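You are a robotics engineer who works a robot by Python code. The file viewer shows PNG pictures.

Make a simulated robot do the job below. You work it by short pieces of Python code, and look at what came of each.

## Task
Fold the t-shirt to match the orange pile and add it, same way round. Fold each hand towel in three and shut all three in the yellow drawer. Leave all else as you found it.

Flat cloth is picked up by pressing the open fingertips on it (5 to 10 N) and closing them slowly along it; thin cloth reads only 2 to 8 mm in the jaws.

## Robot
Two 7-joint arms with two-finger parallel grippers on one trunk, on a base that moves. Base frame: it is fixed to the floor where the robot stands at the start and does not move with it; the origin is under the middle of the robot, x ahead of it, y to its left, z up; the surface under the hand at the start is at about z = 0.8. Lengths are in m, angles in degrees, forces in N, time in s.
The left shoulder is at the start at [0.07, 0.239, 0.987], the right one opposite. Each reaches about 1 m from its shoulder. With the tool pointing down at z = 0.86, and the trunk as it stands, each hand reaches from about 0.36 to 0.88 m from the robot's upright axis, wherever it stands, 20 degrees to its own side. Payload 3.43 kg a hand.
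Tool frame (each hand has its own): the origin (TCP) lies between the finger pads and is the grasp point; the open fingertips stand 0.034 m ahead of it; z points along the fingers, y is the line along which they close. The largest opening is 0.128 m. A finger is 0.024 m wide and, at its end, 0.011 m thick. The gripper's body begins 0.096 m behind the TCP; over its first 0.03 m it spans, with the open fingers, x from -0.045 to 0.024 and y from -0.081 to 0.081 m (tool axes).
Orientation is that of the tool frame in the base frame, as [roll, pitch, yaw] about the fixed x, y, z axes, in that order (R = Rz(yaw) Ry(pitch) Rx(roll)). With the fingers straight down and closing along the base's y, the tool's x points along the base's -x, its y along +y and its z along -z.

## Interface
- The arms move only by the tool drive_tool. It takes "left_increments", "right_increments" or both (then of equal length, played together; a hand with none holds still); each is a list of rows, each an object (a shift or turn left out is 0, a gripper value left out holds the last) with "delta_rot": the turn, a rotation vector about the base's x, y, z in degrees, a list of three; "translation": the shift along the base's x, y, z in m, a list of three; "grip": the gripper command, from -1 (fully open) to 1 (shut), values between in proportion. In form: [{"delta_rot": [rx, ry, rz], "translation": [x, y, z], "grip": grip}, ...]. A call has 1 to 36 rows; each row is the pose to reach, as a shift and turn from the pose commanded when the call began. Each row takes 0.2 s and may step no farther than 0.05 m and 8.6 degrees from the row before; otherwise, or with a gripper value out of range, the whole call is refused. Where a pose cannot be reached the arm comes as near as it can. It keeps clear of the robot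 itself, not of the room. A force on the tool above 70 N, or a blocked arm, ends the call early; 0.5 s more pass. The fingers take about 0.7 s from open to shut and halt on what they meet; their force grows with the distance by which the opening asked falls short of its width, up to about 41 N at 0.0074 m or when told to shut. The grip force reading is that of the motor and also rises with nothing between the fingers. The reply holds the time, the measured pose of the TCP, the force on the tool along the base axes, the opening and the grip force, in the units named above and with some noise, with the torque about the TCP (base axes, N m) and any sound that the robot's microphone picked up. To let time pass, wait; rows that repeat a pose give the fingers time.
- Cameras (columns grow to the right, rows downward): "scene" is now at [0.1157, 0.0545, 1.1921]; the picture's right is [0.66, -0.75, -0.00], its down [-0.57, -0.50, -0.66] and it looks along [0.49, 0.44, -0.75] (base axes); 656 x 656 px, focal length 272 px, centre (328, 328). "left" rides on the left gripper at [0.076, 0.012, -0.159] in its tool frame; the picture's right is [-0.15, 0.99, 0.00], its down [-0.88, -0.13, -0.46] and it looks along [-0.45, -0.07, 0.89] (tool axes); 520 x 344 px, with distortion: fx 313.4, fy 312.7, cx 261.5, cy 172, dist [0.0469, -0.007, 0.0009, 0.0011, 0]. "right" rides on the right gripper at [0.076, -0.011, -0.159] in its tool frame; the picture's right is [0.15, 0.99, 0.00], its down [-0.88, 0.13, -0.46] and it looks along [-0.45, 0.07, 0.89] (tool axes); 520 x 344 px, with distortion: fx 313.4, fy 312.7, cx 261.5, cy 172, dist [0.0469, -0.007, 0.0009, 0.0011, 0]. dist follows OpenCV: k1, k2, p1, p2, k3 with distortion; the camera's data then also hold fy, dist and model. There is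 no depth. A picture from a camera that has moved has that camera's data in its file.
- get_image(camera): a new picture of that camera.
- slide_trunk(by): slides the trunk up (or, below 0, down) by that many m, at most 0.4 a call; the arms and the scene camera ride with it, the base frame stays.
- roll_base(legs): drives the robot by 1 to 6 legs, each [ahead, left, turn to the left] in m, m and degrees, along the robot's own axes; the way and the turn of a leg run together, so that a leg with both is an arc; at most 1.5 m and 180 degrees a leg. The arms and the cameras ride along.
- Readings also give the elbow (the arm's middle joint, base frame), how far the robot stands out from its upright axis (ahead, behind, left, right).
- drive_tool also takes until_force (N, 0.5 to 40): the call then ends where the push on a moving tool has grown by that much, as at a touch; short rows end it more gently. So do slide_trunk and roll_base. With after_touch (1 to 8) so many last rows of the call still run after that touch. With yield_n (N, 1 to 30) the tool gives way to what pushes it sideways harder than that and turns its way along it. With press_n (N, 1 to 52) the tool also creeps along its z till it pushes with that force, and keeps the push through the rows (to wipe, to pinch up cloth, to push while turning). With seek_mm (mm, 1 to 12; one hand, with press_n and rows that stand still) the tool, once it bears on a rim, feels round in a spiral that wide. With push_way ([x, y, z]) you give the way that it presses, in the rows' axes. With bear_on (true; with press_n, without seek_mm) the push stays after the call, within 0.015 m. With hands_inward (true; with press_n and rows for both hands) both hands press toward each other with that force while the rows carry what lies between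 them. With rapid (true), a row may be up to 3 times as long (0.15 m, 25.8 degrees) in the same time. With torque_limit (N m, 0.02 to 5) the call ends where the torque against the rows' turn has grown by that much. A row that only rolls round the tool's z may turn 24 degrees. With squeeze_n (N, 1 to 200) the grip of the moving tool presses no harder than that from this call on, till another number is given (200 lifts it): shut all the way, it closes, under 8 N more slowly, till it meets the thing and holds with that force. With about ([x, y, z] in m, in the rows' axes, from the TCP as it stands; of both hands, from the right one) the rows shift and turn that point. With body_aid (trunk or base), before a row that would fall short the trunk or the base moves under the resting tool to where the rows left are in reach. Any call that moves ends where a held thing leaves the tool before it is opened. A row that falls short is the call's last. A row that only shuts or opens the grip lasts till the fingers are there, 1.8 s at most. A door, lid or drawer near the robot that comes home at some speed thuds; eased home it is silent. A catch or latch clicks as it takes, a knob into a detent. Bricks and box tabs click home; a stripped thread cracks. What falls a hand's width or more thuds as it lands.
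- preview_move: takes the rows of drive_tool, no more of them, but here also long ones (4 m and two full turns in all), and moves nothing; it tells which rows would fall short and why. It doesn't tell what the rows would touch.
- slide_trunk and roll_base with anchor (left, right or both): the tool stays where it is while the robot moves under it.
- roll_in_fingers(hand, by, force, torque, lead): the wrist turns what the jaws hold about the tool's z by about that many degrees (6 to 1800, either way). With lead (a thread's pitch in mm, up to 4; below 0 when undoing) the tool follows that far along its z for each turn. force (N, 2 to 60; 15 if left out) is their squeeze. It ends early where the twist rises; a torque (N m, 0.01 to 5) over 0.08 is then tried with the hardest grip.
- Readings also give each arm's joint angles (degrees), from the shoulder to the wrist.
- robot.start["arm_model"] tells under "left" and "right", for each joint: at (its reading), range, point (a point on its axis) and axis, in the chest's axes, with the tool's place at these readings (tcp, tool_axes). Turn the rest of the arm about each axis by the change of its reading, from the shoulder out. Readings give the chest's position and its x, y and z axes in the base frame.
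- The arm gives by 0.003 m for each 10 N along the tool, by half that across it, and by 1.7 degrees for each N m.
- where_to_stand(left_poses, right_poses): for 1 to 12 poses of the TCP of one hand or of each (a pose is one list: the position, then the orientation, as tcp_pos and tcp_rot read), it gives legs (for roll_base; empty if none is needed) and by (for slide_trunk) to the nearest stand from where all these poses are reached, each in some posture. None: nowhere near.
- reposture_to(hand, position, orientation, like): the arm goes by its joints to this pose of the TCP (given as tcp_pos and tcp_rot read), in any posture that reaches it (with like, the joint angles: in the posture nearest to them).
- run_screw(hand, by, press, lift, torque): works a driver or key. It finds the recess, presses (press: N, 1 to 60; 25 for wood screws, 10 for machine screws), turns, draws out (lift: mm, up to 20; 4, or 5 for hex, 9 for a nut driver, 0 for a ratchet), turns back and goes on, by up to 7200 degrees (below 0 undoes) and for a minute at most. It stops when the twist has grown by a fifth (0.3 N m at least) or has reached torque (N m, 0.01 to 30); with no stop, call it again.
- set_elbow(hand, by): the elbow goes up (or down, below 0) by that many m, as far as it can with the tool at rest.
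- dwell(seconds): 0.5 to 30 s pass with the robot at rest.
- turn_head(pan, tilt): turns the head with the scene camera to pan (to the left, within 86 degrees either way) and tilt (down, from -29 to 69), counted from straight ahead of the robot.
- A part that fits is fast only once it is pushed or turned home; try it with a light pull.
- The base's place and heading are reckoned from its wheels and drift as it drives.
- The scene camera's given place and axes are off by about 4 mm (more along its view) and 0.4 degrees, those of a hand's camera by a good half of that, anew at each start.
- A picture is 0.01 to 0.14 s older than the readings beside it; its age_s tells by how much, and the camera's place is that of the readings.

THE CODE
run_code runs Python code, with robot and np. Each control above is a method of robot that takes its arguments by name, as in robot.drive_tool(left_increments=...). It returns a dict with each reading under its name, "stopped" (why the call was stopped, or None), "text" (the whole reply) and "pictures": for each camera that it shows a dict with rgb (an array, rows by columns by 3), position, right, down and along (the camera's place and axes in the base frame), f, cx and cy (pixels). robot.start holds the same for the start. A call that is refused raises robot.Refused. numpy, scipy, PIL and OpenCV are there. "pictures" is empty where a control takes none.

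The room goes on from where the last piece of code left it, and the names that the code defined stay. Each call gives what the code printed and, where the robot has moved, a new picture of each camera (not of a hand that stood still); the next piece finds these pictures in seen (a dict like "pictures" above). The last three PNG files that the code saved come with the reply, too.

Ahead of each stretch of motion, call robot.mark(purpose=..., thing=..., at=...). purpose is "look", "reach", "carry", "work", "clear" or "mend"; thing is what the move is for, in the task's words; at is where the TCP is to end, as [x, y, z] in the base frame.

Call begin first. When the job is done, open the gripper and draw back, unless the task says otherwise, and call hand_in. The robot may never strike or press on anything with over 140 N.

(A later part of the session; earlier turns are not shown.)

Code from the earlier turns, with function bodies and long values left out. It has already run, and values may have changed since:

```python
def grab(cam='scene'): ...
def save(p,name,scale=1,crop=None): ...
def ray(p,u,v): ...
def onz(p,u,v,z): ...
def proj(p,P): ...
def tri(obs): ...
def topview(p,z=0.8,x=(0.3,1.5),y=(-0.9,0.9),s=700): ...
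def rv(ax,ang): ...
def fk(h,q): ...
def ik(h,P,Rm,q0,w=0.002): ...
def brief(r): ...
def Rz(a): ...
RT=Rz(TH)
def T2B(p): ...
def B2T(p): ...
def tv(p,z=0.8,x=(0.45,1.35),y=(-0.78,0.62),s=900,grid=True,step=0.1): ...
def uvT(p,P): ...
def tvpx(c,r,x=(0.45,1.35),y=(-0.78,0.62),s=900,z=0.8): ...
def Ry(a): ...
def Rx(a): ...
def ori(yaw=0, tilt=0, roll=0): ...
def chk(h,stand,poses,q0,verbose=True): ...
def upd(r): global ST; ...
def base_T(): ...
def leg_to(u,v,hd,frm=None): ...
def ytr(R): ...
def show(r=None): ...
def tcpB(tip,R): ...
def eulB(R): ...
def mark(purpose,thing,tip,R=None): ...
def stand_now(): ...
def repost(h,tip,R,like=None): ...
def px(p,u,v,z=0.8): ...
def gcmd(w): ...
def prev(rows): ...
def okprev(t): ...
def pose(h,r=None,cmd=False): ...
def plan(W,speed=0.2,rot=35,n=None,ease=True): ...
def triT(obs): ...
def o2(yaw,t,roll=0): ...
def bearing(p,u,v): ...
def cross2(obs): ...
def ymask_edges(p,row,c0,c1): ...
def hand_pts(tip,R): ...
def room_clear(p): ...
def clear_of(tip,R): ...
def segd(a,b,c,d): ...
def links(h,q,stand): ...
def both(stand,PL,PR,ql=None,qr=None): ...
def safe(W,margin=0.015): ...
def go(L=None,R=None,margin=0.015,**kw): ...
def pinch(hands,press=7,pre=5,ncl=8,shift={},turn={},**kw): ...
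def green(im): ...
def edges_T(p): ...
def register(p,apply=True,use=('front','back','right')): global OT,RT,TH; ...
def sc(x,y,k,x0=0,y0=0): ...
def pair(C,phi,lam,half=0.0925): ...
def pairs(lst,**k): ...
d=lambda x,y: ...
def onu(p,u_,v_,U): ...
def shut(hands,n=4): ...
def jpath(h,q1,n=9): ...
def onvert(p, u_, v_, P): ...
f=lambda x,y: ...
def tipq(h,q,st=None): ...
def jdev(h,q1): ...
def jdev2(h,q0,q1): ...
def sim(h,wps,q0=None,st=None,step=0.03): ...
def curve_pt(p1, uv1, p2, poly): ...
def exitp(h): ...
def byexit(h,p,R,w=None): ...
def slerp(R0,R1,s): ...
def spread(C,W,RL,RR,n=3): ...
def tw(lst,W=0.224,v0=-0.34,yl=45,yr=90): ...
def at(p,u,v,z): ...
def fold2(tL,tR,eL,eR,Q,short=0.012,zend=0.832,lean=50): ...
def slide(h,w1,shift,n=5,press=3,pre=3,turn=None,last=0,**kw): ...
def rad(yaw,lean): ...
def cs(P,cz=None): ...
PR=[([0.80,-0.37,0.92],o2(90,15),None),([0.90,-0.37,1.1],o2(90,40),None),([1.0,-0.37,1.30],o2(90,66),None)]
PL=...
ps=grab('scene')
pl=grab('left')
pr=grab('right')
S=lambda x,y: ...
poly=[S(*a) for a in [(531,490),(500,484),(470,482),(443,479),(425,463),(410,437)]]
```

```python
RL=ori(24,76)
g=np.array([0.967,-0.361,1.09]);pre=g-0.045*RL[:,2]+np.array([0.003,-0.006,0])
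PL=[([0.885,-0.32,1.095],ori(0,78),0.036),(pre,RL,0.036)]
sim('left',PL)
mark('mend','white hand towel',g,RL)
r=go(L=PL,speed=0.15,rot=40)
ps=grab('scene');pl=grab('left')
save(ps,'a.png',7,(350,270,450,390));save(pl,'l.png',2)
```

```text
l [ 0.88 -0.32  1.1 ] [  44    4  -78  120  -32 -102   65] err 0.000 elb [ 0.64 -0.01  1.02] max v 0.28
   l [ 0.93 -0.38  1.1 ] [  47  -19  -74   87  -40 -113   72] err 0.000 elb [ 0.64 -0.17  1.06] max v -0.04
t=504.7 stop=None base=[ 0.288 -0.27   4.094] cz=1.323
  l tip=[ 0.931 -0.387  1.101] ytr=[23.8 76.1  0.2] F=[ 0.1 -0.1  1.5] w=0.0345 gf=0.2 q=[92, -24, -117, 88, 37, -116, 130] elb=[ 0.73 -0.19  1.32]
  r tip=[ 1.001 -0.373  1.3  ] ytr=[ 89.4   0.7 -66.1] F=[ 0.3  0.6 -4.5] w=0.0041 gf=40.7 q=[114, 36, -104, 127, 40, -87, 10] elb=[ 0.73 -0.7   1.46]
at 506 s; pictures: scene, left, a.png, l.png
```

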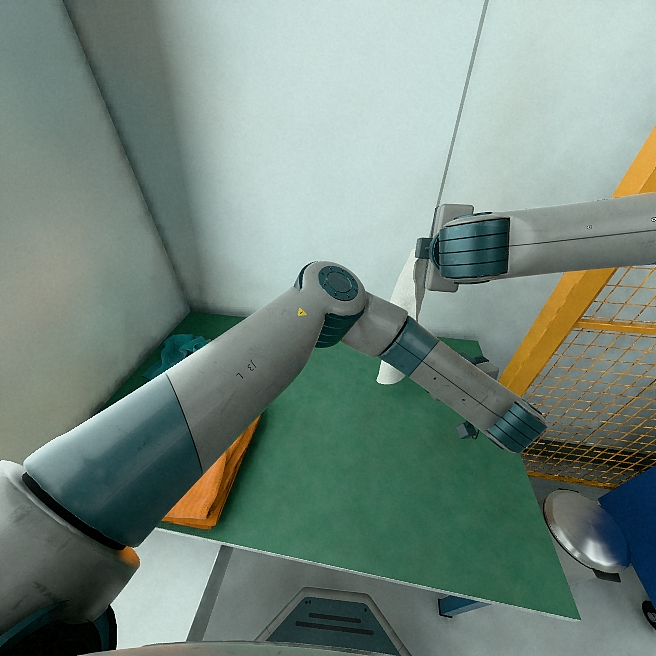

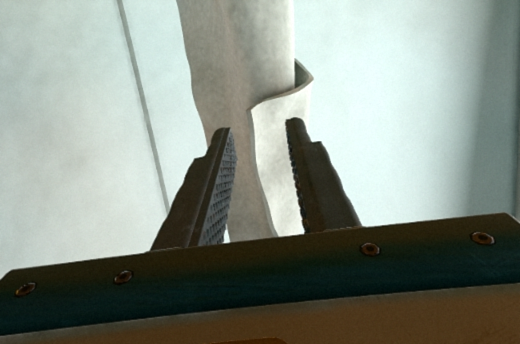

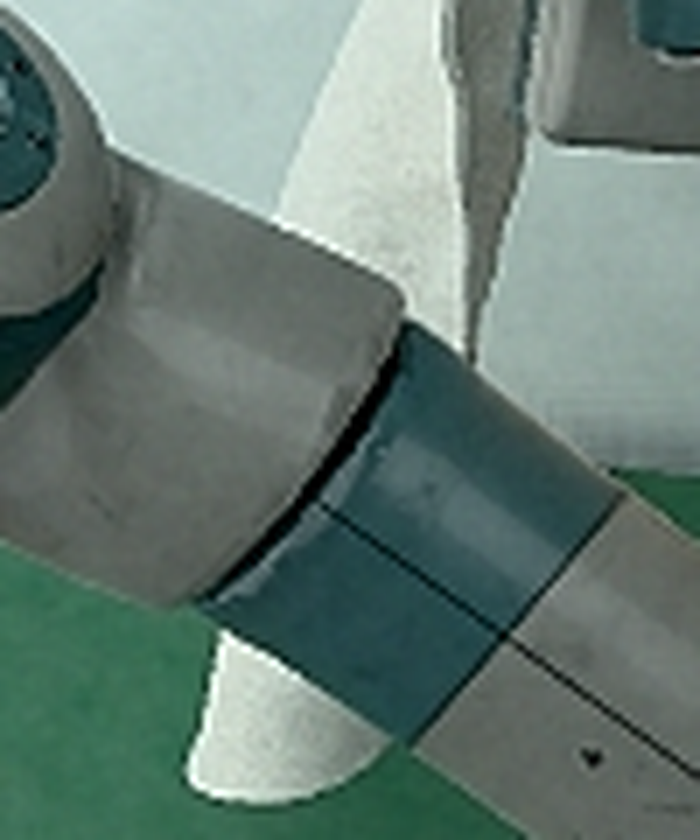

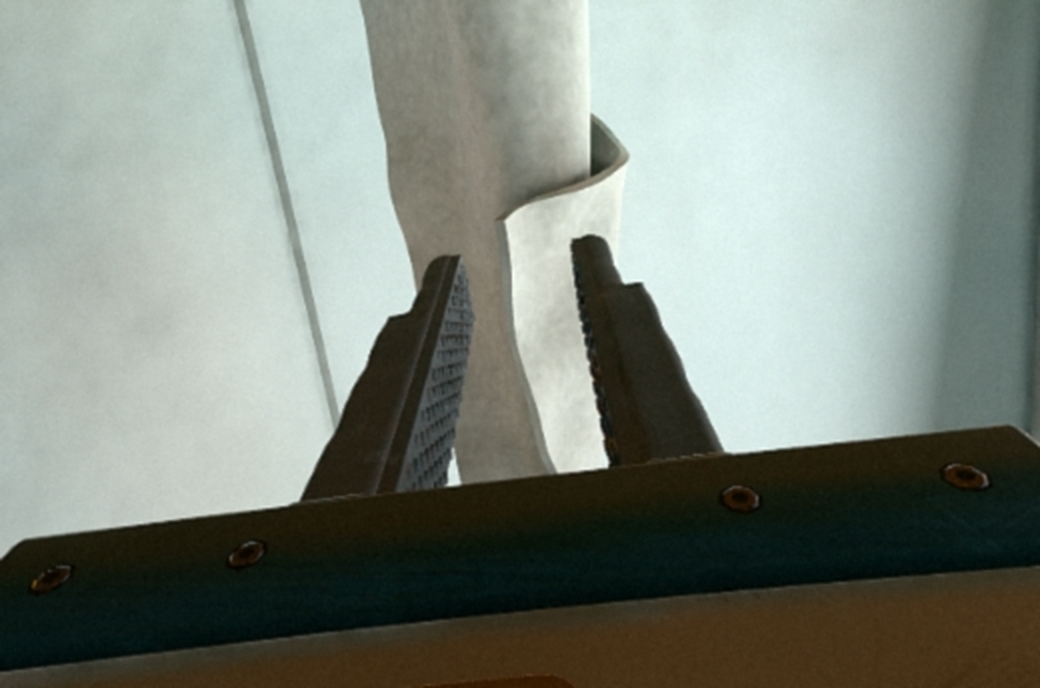

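```python
def nearest_on_ray(p,uv,P):
    o,dd=ray(p,*uv);o=B2T(o);dd=dd@RT;dd/=np.linalg.norm(dd);X=o+dd*((np.array(P)-o)@dd);return X,np.linalg.norm(X-P)
t,R_=pose('left')
for uv,P in [((498,220),(0.9505,-0.3773-0.002,1.079)),((535,203),(0.9682,-0.3586-0.002,1.0722)),((585,187),(0.9767,-0.3372-0.002,1.0645))]:
    X,e=nearest_on_ray(pl,sc(*uv,2),P);print(np.round(X,4),round(e,4),'tool',np.round(R_.T@(X-t),4))
for yaw in (24,18):
    RL=ori(yaw,76);PL=[([0.965,-0.367,1.088],RL,None)];sim('left',PL);rows=plan({'left':PL},0.05,35,None,True);print(prev(rows))
```

```text
[ 0.9524 -0.3846  1.0778] 0.0057 tool [ 0.0174 -0.0068  0.0252]
[ 0.9691 -0.3627  1.0741] 0.003 tool [0.0153 0.0065 0.0495]
[ 0.9756 -0.337   1.0709] 0.0069 tool [0.0145 0.0273 0.0661]
   l [ 0.96 -0.37  1.09] [  90  -20 -118   84   33 -111  128] err 0.002 elb [ 0.74 -0.17  1.31] max v -0.17
every row is in reach
   l [ 0.96 -0.37  1.09] [  93  -18 -121   90   32 -107  130] err 0.000 elb [ 0.74 -0.16  1.33] max v -0.16
every row is in reach
at 506 s; pictures: scene
```

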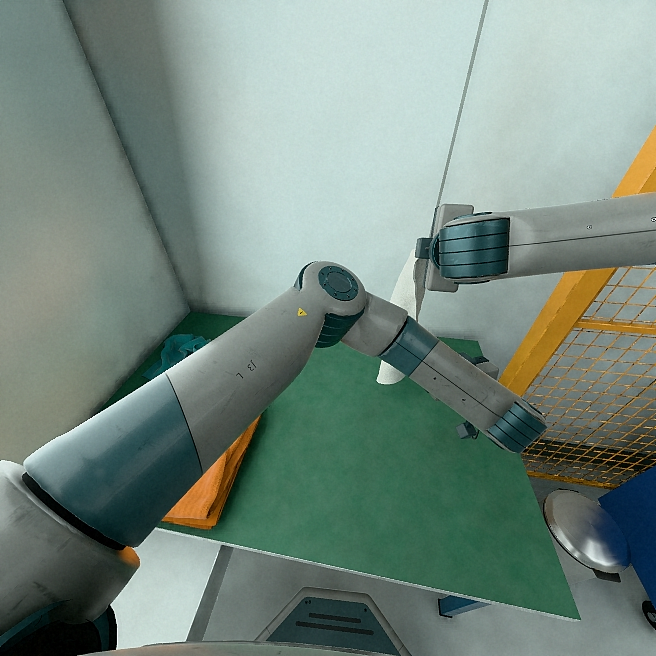

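```python
t,R_=pose('left')
g=t+R_@np.array([-0.001,0.0,0.047])
mark('mend','white hand towel',g,R_)
r=go(L=[(g,R_,None)],speed=0.05,quiet=True)
pl=grab('left');save(pl,'a.png',3,(150,50,370,250))
r=shut(['left'])
pl=grab('left');save(pl,'l.png',3,(150,50,370,250))
def two(lst,v0=-0.30,W=0.232,du=0.0,Q=np.eye(3)):
    PL=[];PR=[]
    for u,z,l in lst:
        PL.append((np.array([u,v0+W/2,z]),o2(-90,l),None));PR.append((np.array([u,v0-W/2,z])+du*np.array([0.7,0,-0.7]),o2(90,l),None))
    return PL,PR
a,b=pose('left'),pose('right')
PL,PR=two([(1.06,1.24,55)],du=0.013)
PL=[([1.0,-0.255,1.15],slerp(a[1],PL[0][1],0.5),None)]+PL;PR=[([1.03,-0.40,1.29],slerp(b[1],PR[0][1],0.5),None)]+PR
L2,R2=two([(1.055,1.18,52),(0.97,1.115,46),(0.83,1.0,34),(0.70,0.895,22)],du=0.013)
sim('left',PL+L2);sim('right',PR+R2)
print([round(float(np.linalg.norm(np.array(x[0])-np.array(y[0]))),3) for x,y in zip([a]+PL,[b]+PR)])
```

```text
t=514.9 stop=None base=[ 0.288 -0.27   4.094] cz=1.323
  l tip=[ 0.973 -0.366  1.091] ytr=[23.8 76.5  0.3] F=[-0.2 -0.4  1.6] w=0.0041 gf=4.4 q=[92, -21, -119, 84, 34, -110, 128] elb=[ 0.74 -0.17  1.32]
  r tip=[ 1.001 -0.373  1.3  ] ytr=[ 89.5   0.5 -66.1] F=[ 0.2  0.7 -4.7] w=0.0041 gf=40.9 q=[114, 36, -104, 127, 40, -87, 10] elb=[ 0.73 -0.7   1.46]
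   l [ 1.   -0.26  1.15] [ 113   -3 -130  111   36  -85   92] err 0.000 elb [ 0.74 -0.04  1.47] max v -0.04
   l [ 1.06 -0.18  1.24] [ 135    3 -145  103   56  -38   30] err 0.000 elb [ 0.65 -0.    1.61] max v 0.00
   l [ 1.06 -0.18  1.18] [ 130    3 -145  103   52  -40   32] err 0.000 elb [ 0.68 -0.    1.58] max v -0.00
   l [ 0.97 -0.18  1.12] [ 128    4 -143  116   48  -47   40] err 0.000 elb [0.69 0.01 1.57] max v 0.01
   l [ 0.83 -0.18  1.  ] [ 118    2 -142  130   44  -56   52] err 0.000 elb [ 0.72 -0.    1.51] max v 0.01
   l [ 0.7  -0.18  0.9 ] [ 103   -1 -144  137   39  -63   61] err 0.000 elb [ 0.76 -0.03  1.4 ] max v -0.01
   r [ 1.03 -0.4   1.29] [ 113   39 -104  120   45  -79    2] err 0.000 elb [ 0.71 -0.73  1.46] max v -0.72
   r [ 1.07 -0.42  1.23] [ 109   39 -106  112   46  -72   -2] err 0.000 elb [ 0.72 -0.73  1.43] max v -0.73
   r [ 1.06 -0.42  1.17] [ 104   39 -107  112   44  -71    0] err 0.000 elb [ 0.73 -0.73  1.4 ] max v -0.73
   r [ 0.98 -0.42  1.11] [ 101   41 -109  124   43  -77    8] err 0.000 elb [ 0.73 -0.74  1.38] max v -0.73
   r [ 0.84 -0.42  0.99] [  91   41 -114  138   40  -84   20] err 0.000 elb [ 0.73 -0.74  1.32] max v -0.74
   r [ 0.71 -0.42  0.89] [  78   37 -120  142   35  -87   29] err 0.005 elb [ 0.73 -0.71  1.23] max v -0.71
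[0.211, 0.204, 0.232]
at 515 s; pictures: scene, left, a.png, l.png
```

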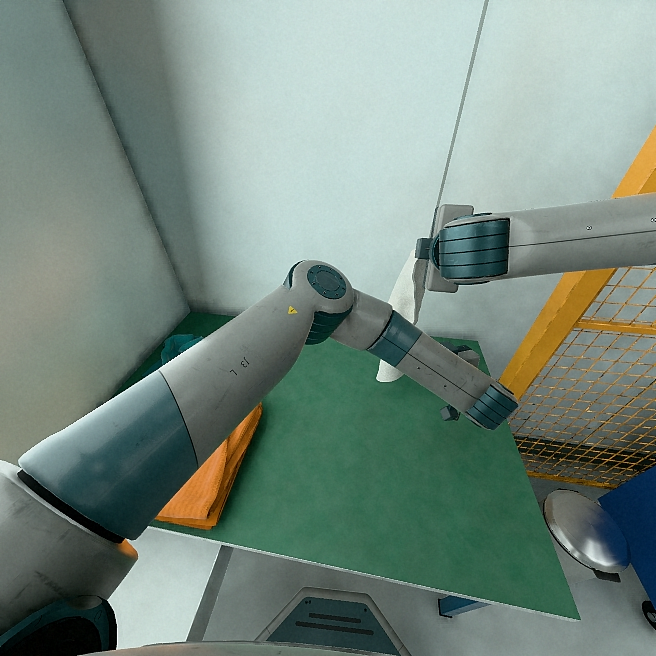

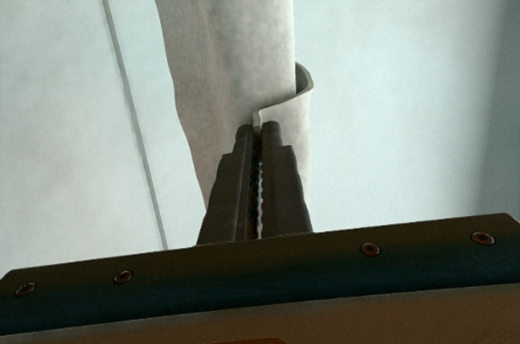

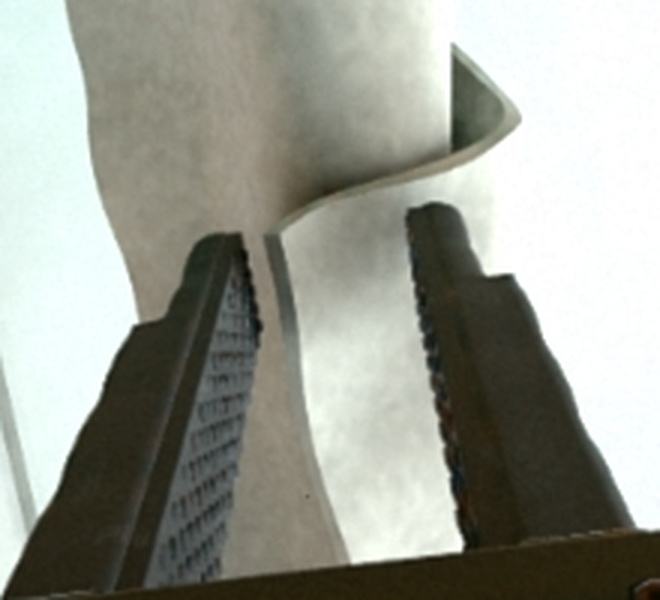

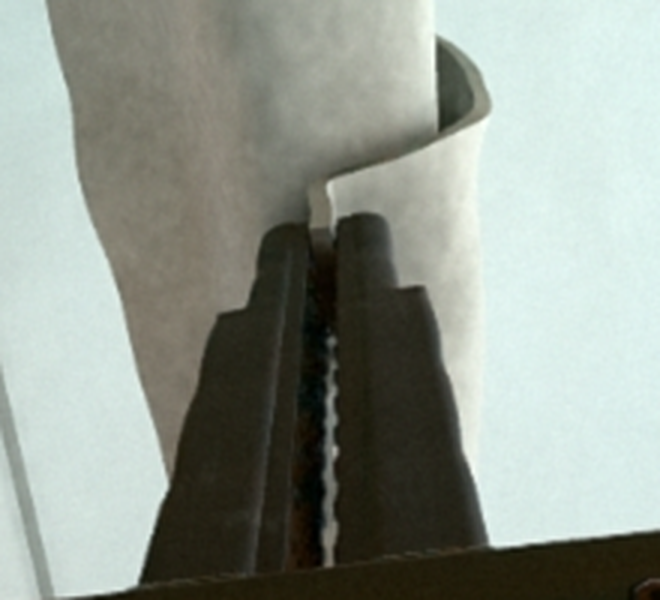

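```python
mark('mend','white hand towel',*PR[-1][:2])
r=go(L=PL,R=PR,speed=0.15,rot=40)
r=upd(robot.set_elbow(hand='left',by=-0.25));show()
ps=grab('scene');pl=grab('left');pr=grab('right')
save(ps,'a.png',3.5,(240,200,480,450));save(pl,'l.png',1.5);save(pr,'r.png',1.5)
sim('left',L2)
```

```text
t=519.6 stop=None base=[ 0.288 -0.27   4.094] cz=1.323
  l tip=[ 1.06  -0.184  1.239] ytr=[-89.4   0.2  55. ] F=[-0.1  0.   0.2] w=0.0041 gf=4.3 q=[124, 14, -125, 105, 55, -56, 15] elb=[0.69 0.08 1.55]
  r tip=[ 1.069 -0.413  1.231] ytr=[ 90.2  -0.4 -55.2] F=[ 0.1  1.  -3.4] w=0.0041 gf=40.7 q=[109, 40, -105, 114, 46, -74, -1] elb=[ 0.73 -0.73  1.43]
t=522.4 stop=None base=[ 0.288 -0.27   4.094] cz=1.323
  l tip=[ 1.06  -0.184  1.24 ] ytr=[-89.6  -0.   55.1] F=[-0.3  0.1  0.7] w=0.0041 gf=4.3 q=[85, 20, -71, 105, 35, -92, -20] elb=[0.74 0.12 1.3 ]
  r tip=[ 1.069 -0.413  1.231] ytr=[ 90.1  -0.2 -55.2] F=[ 0.2  1.  -3.5] w=0.0041 gf=41.0 q=[109, 40, -106, 114, 46, -73, -1] elb=[ 0.73 -0.73  1.43]
   l [ 1.06 -0.18  1.18] [ 80  21 -74 103  34 -89 -20] err 0.000 elb [0.73 0.13 1.26] max v 0.13
   l [ 0.97 -0.18  1.12] [ 75  23 -75 116  35 -96 -13] err 0.000 elb [0.72 0.14 1.23] max v 0.14
   l [ 0.83 -0.18  1.  ] [  64   24  -80  130   36 -105   -2] err 0.000 elb [0.69 0.15 1.15] max v 0.15
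   l [ 0.7  -0.18  0.9 ] [  52   25  -87  137   33 -108    6] err 0.000 elb [0.64 0.14 1.08] max v 0.15
at 523 s; pictures: scene, right, left, a.png, l.png, r.png
```

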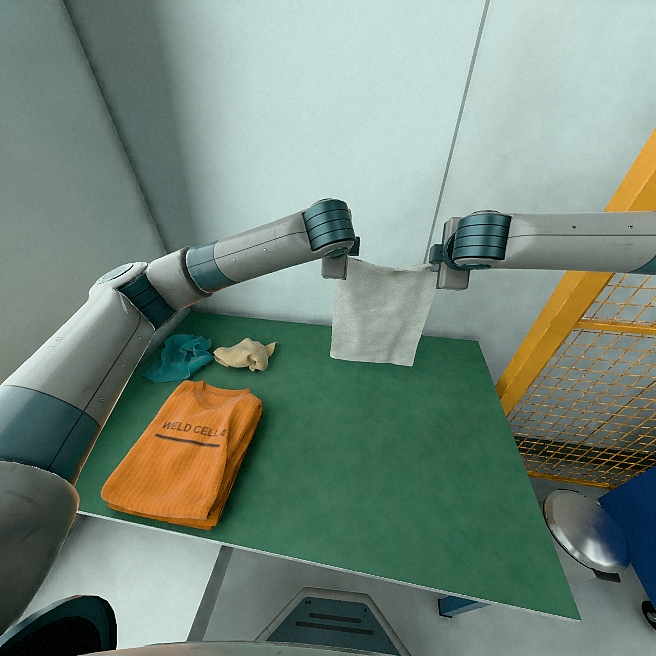

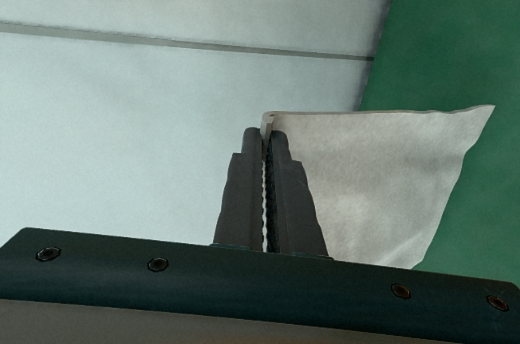

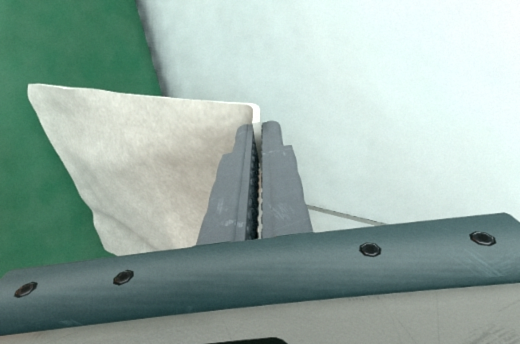

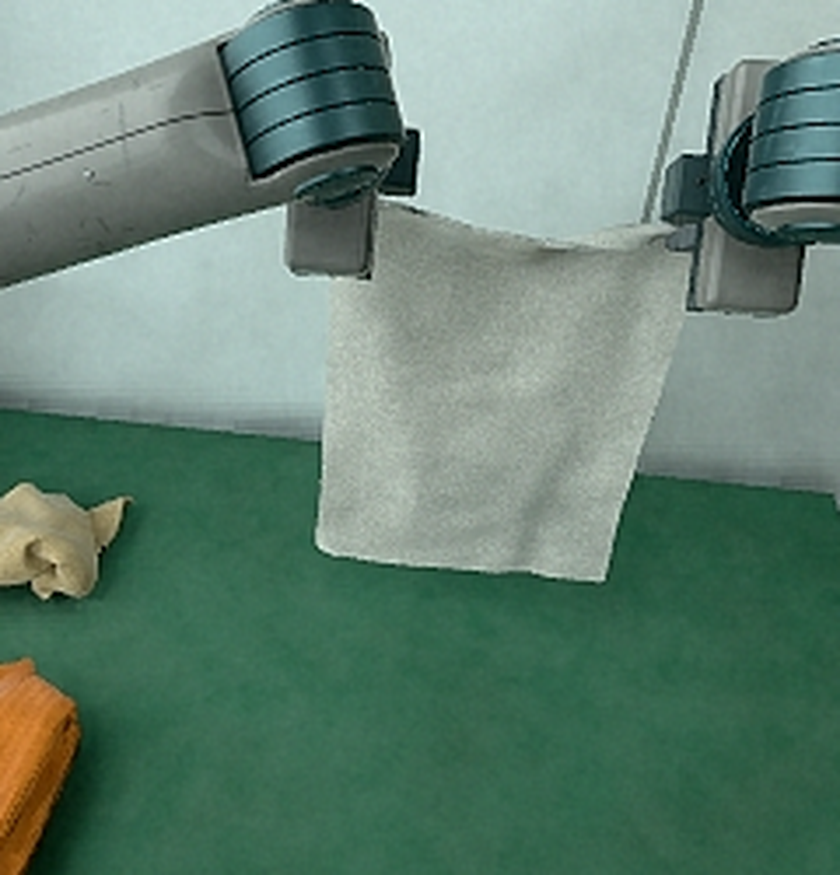

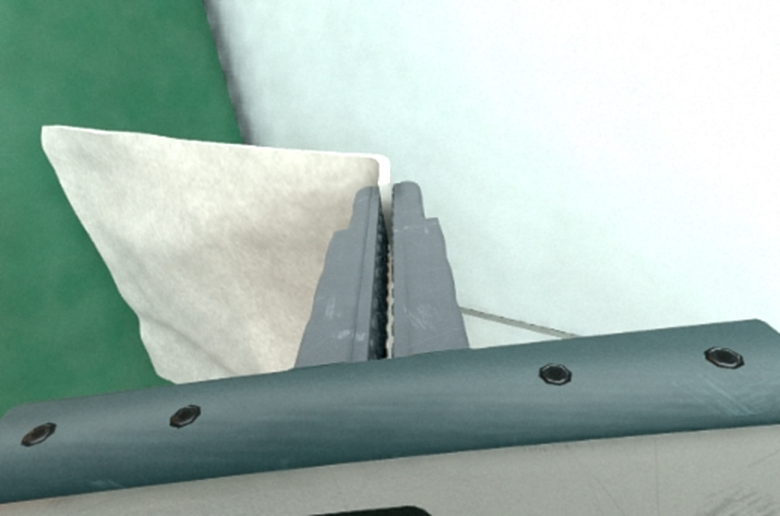

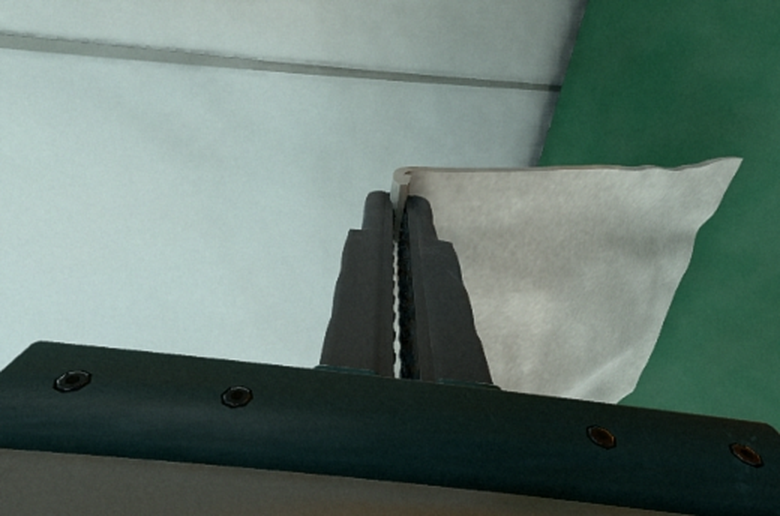

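```python
S=lambda x,y: sc(x,y,3.5,240,200)
BL=triT([(ps,*S(317,546)),(pl,*sc(42,126,1.5))]);BR=triT([(ps,*S(606,581)),(pr,*sc(742,157,1.5))])
print(BL,BR,np.linalg.norm(BL[0]-BR[0]))
print(np.linalg.norm(BL[0]-pose('left')[0]),np.linalg.norm(BR[0]-pose('right')[0]))
```

```text
(array([ 1.0749, -0.1508,  0.864 ]), [array([-0.7,  0.2]), array([1.7, 1.6])]) (array([ 1.0697, -0.4274,  0.87  ]), [array([-0.2, -0.1]), array([ 0.6, -0.4])]) 0.27671393170565156
0.3777097772457387 0.36097432112529115
at 523 s; pictures: none, as the robot has not moved
```

```python
L2,R2=two([(1.05,1.18,52),(0.97,1.115,46),(0.83,1.0,32),(0.705,0.895,15)],du=0.02,W=0.234)
L2=[(a,b,0.0) for a,b,c in L2]
mark('carry','white hand towel',*R2[-1][:2])
r=go(L=L2,R=R2,speed=0.14)
ps=grab('scene');pl=grab('left');pr=grab('right')
save(tv(ps,0.802,(0.6,1.15),(-0.58,-0.02),1500,step=0.05),'a.png');save(tv(pl,0.802,(0.65,1.12),(-0.45,-0.08),1800,step=0.05),'l.png');save(tv(pr,0.802,(0.65,1.12),(-0.52,-0.15),1800,step=0.05),'r.png')
```

```text
t=528.7 stop=None base=[ 0.288 -0.27   4.094] cz=1.323
  l tip=[ 0.705 -0.183  0.895] ytr=[-90.1  -0.   15. ] F=[ 0.5 -0.2  0.2] w=0.0041 gf=3.9 q=[59, 25, -89, 134, 45, -103, 8] elb=[0.67 0.15 1.11]
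  r tip=[ 0.719 -0.416  0.881] ytr=[ 90.1   0.4 -14.8] F=[-0.1  0.6 -0.8] w=0.0041 gf=40.7 q=[79, 40, -117, 140, 44, -81, 23] elb=[ 0.73 -0.73  1.25]
at 529 s; pictures: scene, right, left, a.png, l.png, r.png
```

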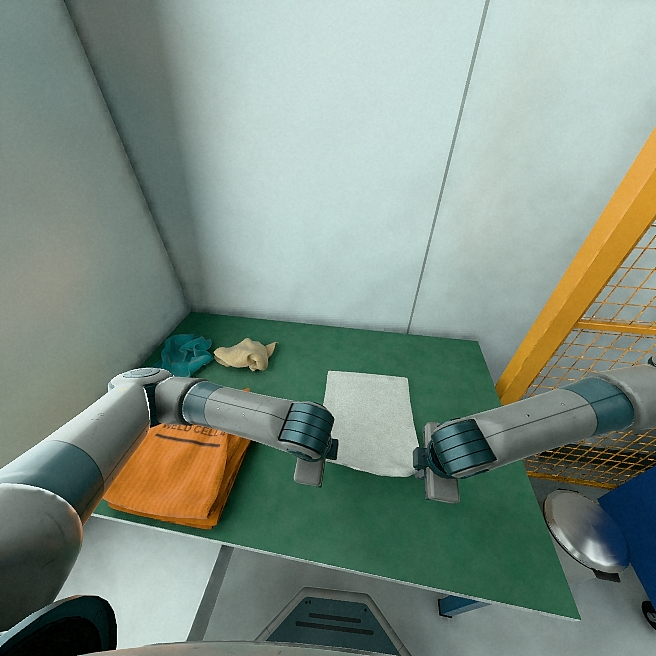

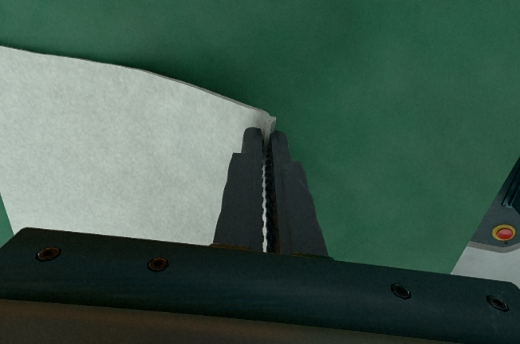

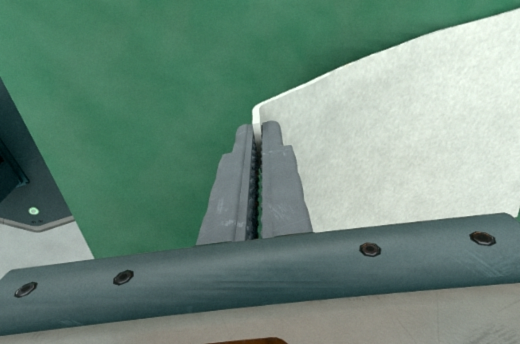

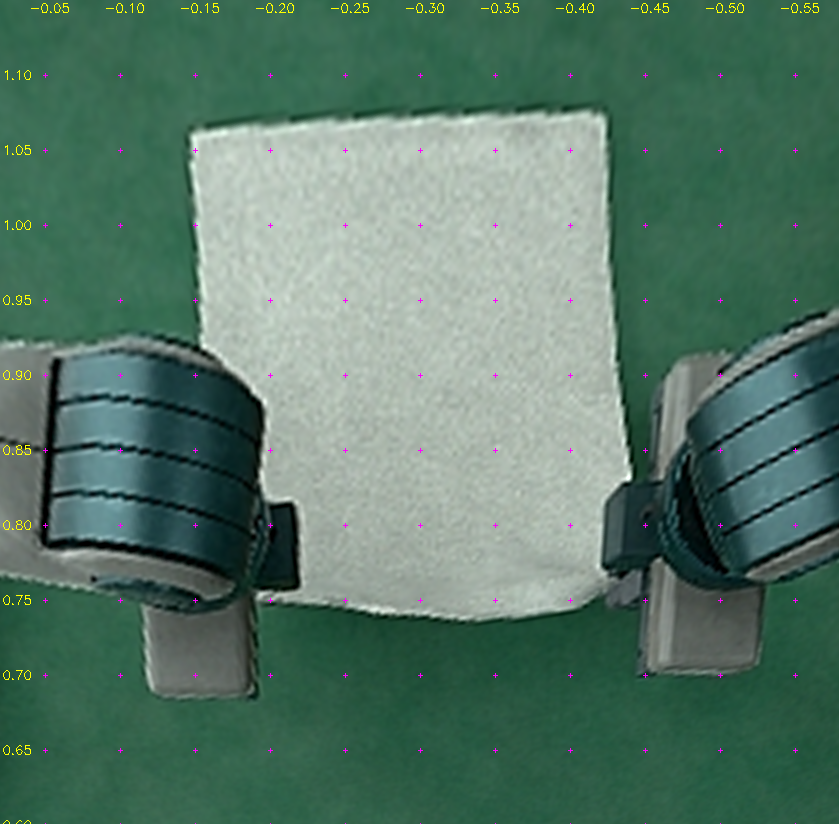

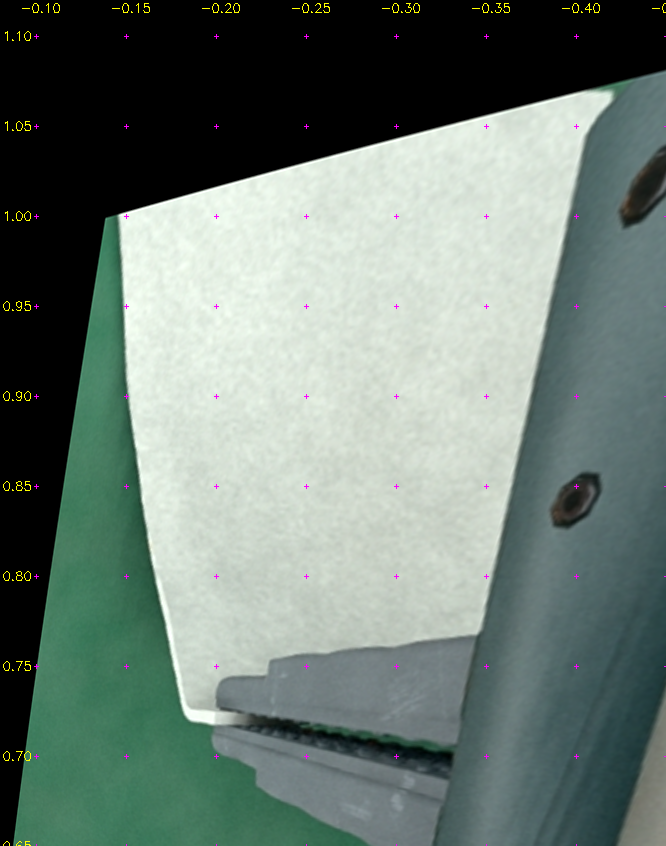

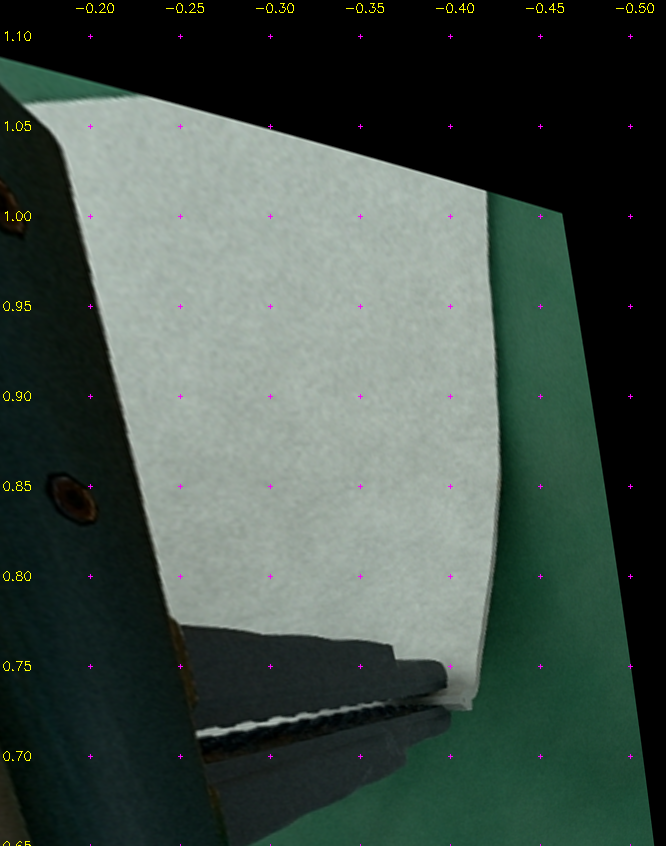

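```python
Q=Rz(np.radians(2))
def fold1(eL,eR,Q,short=0.012,lean=-22,zend=0.83):
    P={}
    for h,e,yw in (('left',eL,-90),('right',eR,90)):
        t=pose(h)[0];e=np.array(e[:2]);d=Q[:2,0]
        m1=t[:2]+(e-t[:2])*0.33;m2=t[:2]+(e-t[:2])*0.7
        P[h]=[([*m1,t[2]+0.012],Q@o2(yw,5),None),([*m2,t[2]-0.005],Q@o2(yw,-10),None),([*(e-d*short),zend],Q@o2(yw,lean),None)]
    return P['left'],P['right']
PL,PR=fold1([0.903,-0.173],[0.899,-0.407],Q)
sim('left',PL);sim('right',PR)
mark('work','white hand towel',*PR[-1][:2])
r=go(L=PL,R=PR,speed=0.11)
ps=grab('scene');pl=grab('left');pr=grab('right')
save(tv(ps,0.81,(0.6,1.15),(-0.58,-0.02),1500,step=0.05),'a.png');save(tv(pl,0.81,(0.7,1.12),(-0.4,-0.08),2000,step=0.05),'l.png');save(tv(pr,0.81,(0.7,1.12),(-0.5,-0.18),2000,step=0.05),'r.png')
```

```text
l [ 0.77 -0.18  0.91] [ 63  25 -82 117  61 -97  -4] err 0.000 elb [0.68 0.15 1.15] max v 0.15
   l [ 0.84 -0.18  0.89] [ 65  19 -78  88  76 -97 -25] err 0.000 elb [0.71 0.11 1.16] max v 0.14
   l [ 0.89 -0.17  0.83] [ 64   7 -79  53  80 -97 -47] err 0.000 elb [0.72 0.03 1.15] max v 0.09
   r [ 0.78 -0.41  0.89] [  85   40 -113  124   67  -71    2] err 0.000 elb [ 0.73 -0.73  1.28] max v -0.73
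   r [ 0.85 -0.41  0.88] [  83   34 -109   97   91  -73  -25] err 0.000 elb [ 0.75 -0.69  1.27] max v -0.69
   r [ 0.89 -0.41  0.83] [  76   24 -106   68  103  -81  -46] err 0.000 elb [ 0.77 -0.62  1.22] max v -0.62
t=531.9 stop=None base=[ 0.288 -0.27   4.094] cz=1.323
  l tip=[ 0.891 -0.174  0.83 ] ytr=[-88.   0. -22.] F=[0.3 0.1 0.1] w=0.0041 gf=4.4 q=[65, 8, -79, 56, 81, -97, -45] elb=[0.72 0.03 1.15]
  r tip=[ 0.887 -0.408  0.83 ] ytr=[92.  -0.3 21.5] F=[-0.  -2.   0.8] w=0.0038 gf=40.9 q=[79, 25, -109, 72, 104, -78, -44] elb=[ 0.78 -0.63  1.23]
at 534 s; pictures: scene, right, left, a.png, l.png, r.png
```

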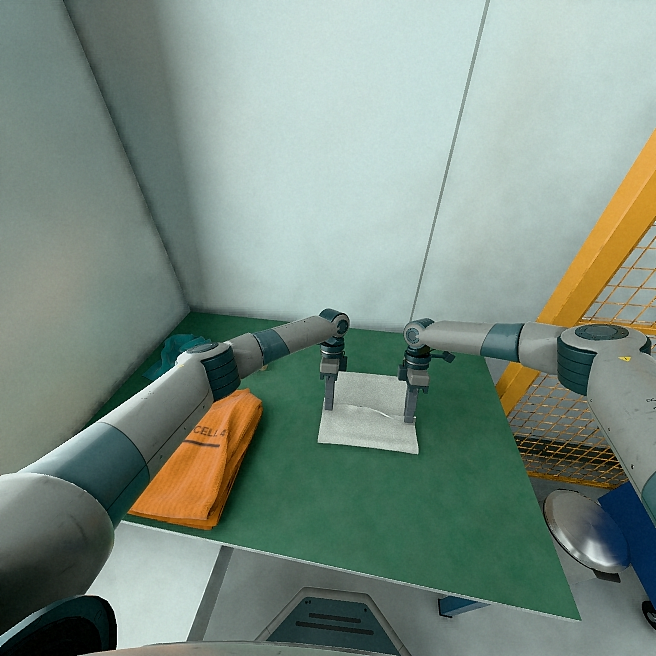

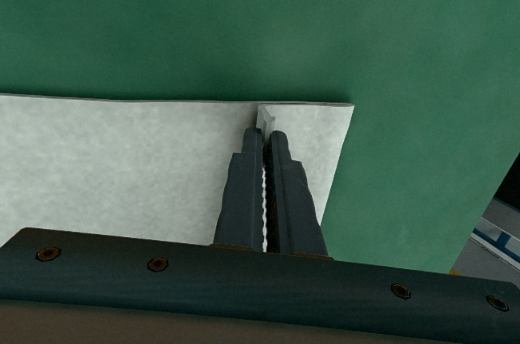

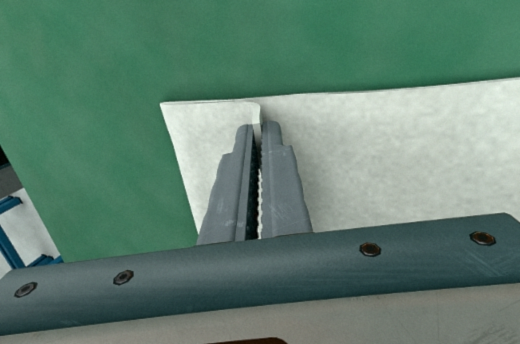

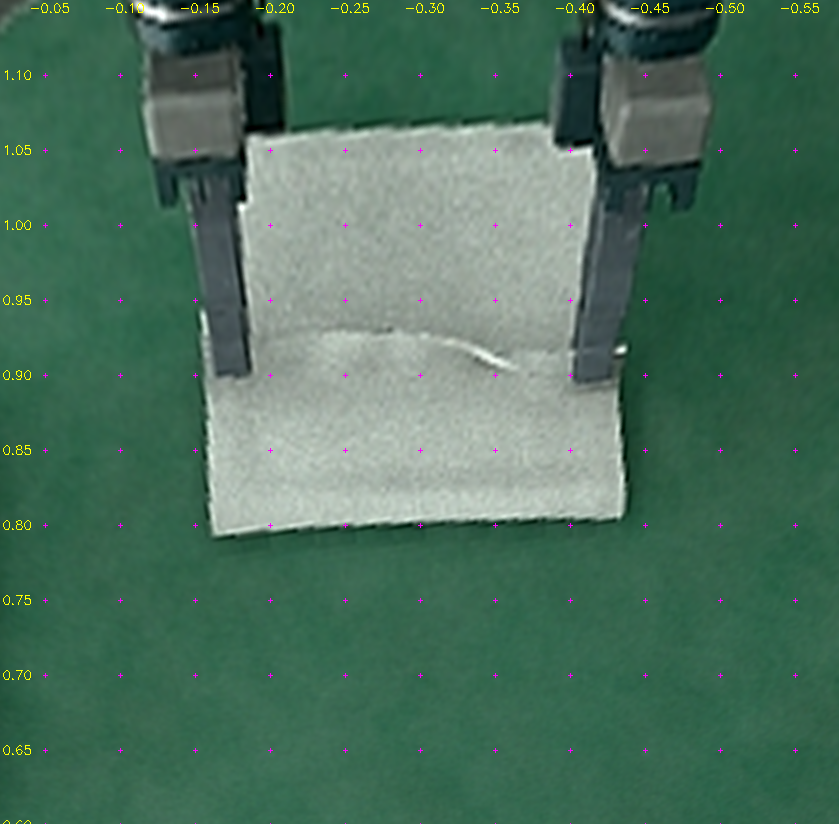

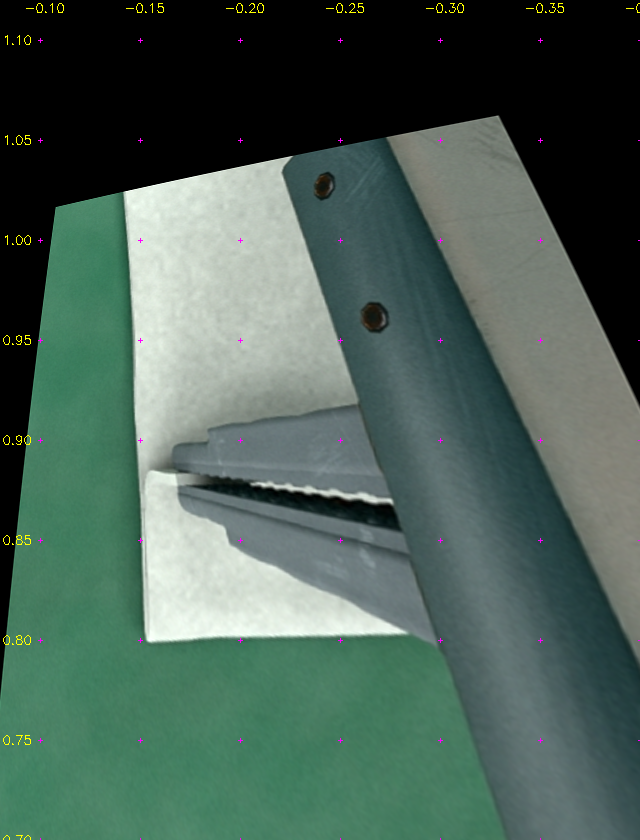

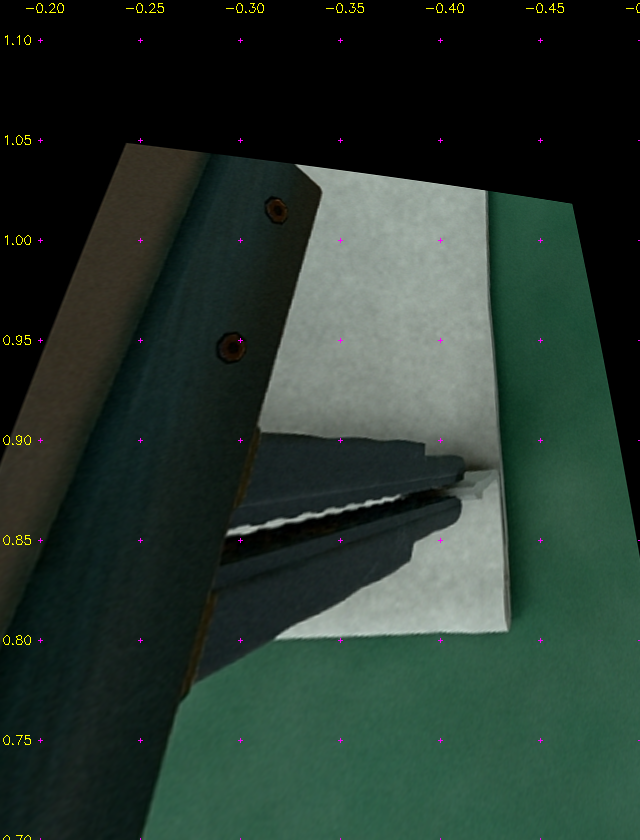

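```python
PL=[([0.899,-0.173,0.819],Q@o2(-90,-20),None),([0.901,-0.173,0.819],Q@o2(-90,-17),0.026),([0.937,-0.172,0.82],Q@o2(-90,-10),0.026),([0.98,-0.17,0.85],Q@o2(-90,-6),0.048),([1.035,-0.168,0.855],Q@o2(-90,-3),0.048)]
PR=[([0.899,-0.407,0.819],Q@o2(90,-20),None),([0.901,-0.407,0.819],Q@o2(90,-17),0.026),([0.94,-0.406,0.82],Q@o2(90,-10),0.026),([0.99,-0.404,0.85],Q@o2(90,-6),0.048),([1.05,-0.401,0.855],Q@o2(90,-3),0.048)]
sim('left',PL+[([1.041,-0.168,0.805],Q@o2(-90,-3))]);sim('right',PR+[([1.054,-0.401,0.805],Q@o2(90,-3))])
mark('work','white hand towel',*PR[0][:2])
r=go(L=PL[:2],R=PR[:2],speed=0.04,quiet=True)
mark('reach','white hand towel',*PR[-1][:2])
r=go(L=PL[2:],R=PR[2:],speed=[0.07,0.1,0.1])
ps=grab('scene');pl=grab('left');pr=grab('right')
save(tv(ps,0.81,(0.6,1.15),(-0.58,-0.02),1500,step=0.05),'a.png');save(tv(pl,0.803,(0.8,1.12),(-0.4,-0.08),2000,step=0.05),'l.png');save(tv(pr,0.803,(0.8,1.12),(-0.5,-0.18),2000,step=0.05),'r.png')
```

```text
l [ 0.9  -0.17  0.82] [ 64   7 -80  53  79 -95 -48] err 0.000 elb [0.72 0.02 1.14] max v 0.03
   l [ 0.9  -0.17  0.82] [ 64   9 -80  57  78 -93 -45] err 0.000 elb [0.72 0.04 1.14] max v 0.04
   l [ 0.94 -0.17  0.82] [ 65   9 -80  57  74 -88 -45] err 0.000 elb [0.72 0.04 1.15] max v 0.04
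   l [ 0.98 -0.17  0.85] [ 68   7 -80  52  73 -87 -48] err 0.000 elb [0.74 0.02 1.17] max v 0.03
   l [ 1.03 -0.17  0.86] [ 71  -1 -79  32  73 -83 -59] err 0.000 elb [ 0.75 -0.04  1.19] max v -0.00
   l [ 1.04 -0.17  0.8 ] [ 69 -10 -79  10  73 -75 -72] err 0.003 elb [ 0.74 -0.1   1.18] max v -0.07
   r [ 0.9  -0.41  0.82] [  77   23 -109   67  103  -78  -47] err 0.000 elb [ 0.77 -0.61  1.22] max v -0.61
   r [ 0.9  -0.41  0.82] [  78   24 -110   70  101  -75  -44] err 0.000 elb [ 0.77 -0.62  1.23] max v -0.62
   r [ 0.94 -0.41  0.82] [  79   24 -110   69   97  -70  -43] err 0.000 elb [ 0.77 -0.62  1.24] max v -0.62
   r [ 0.99 -0.4   0.85] [  81   22 -109   63   97  -71  -47] err 0.000 elb [ 0.78 -0.61  1.25] max v -0.61
   r [ 1.05 -0.4   0.86] [  80   15 -107   47   98  -72  -57] err 0.000 elb [ 0.79 -0.56  1.24] max v -0.56
   r [ 1.05 -0.4   0.8 ] [  75   11 -106   36   98  -69  -63] err 0.000 elb [ 0.78 -0.53  1.2 ] max v -0.53
t=540.2 stop=None base=[ 0.288 -0.27   4.094] cz=1.325
  l tip=[ 1.036 -0.169  0.856] ytr=[-88.1   0.2  -2.6] F=[-0.2 -0.4  0.1] w=0.0481 gf=0.1 q=[71, 2, -79, 39, 72, -83, -56] elb=[ 0.75 -0.01  1.19]
  r tip=[ 1.049 -0.401  0.855] ytr=[92.1  0.4  3.3] F=[-0.5  0.   0.3] w=0.0481 gf=0.1 q=[80, 18, -106, 52, 97, -71, -54] elb=[ 0.79 -0.57  1.25]
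at 540 s; pictures: scene, right, left, a.png, l.png, r.png
```

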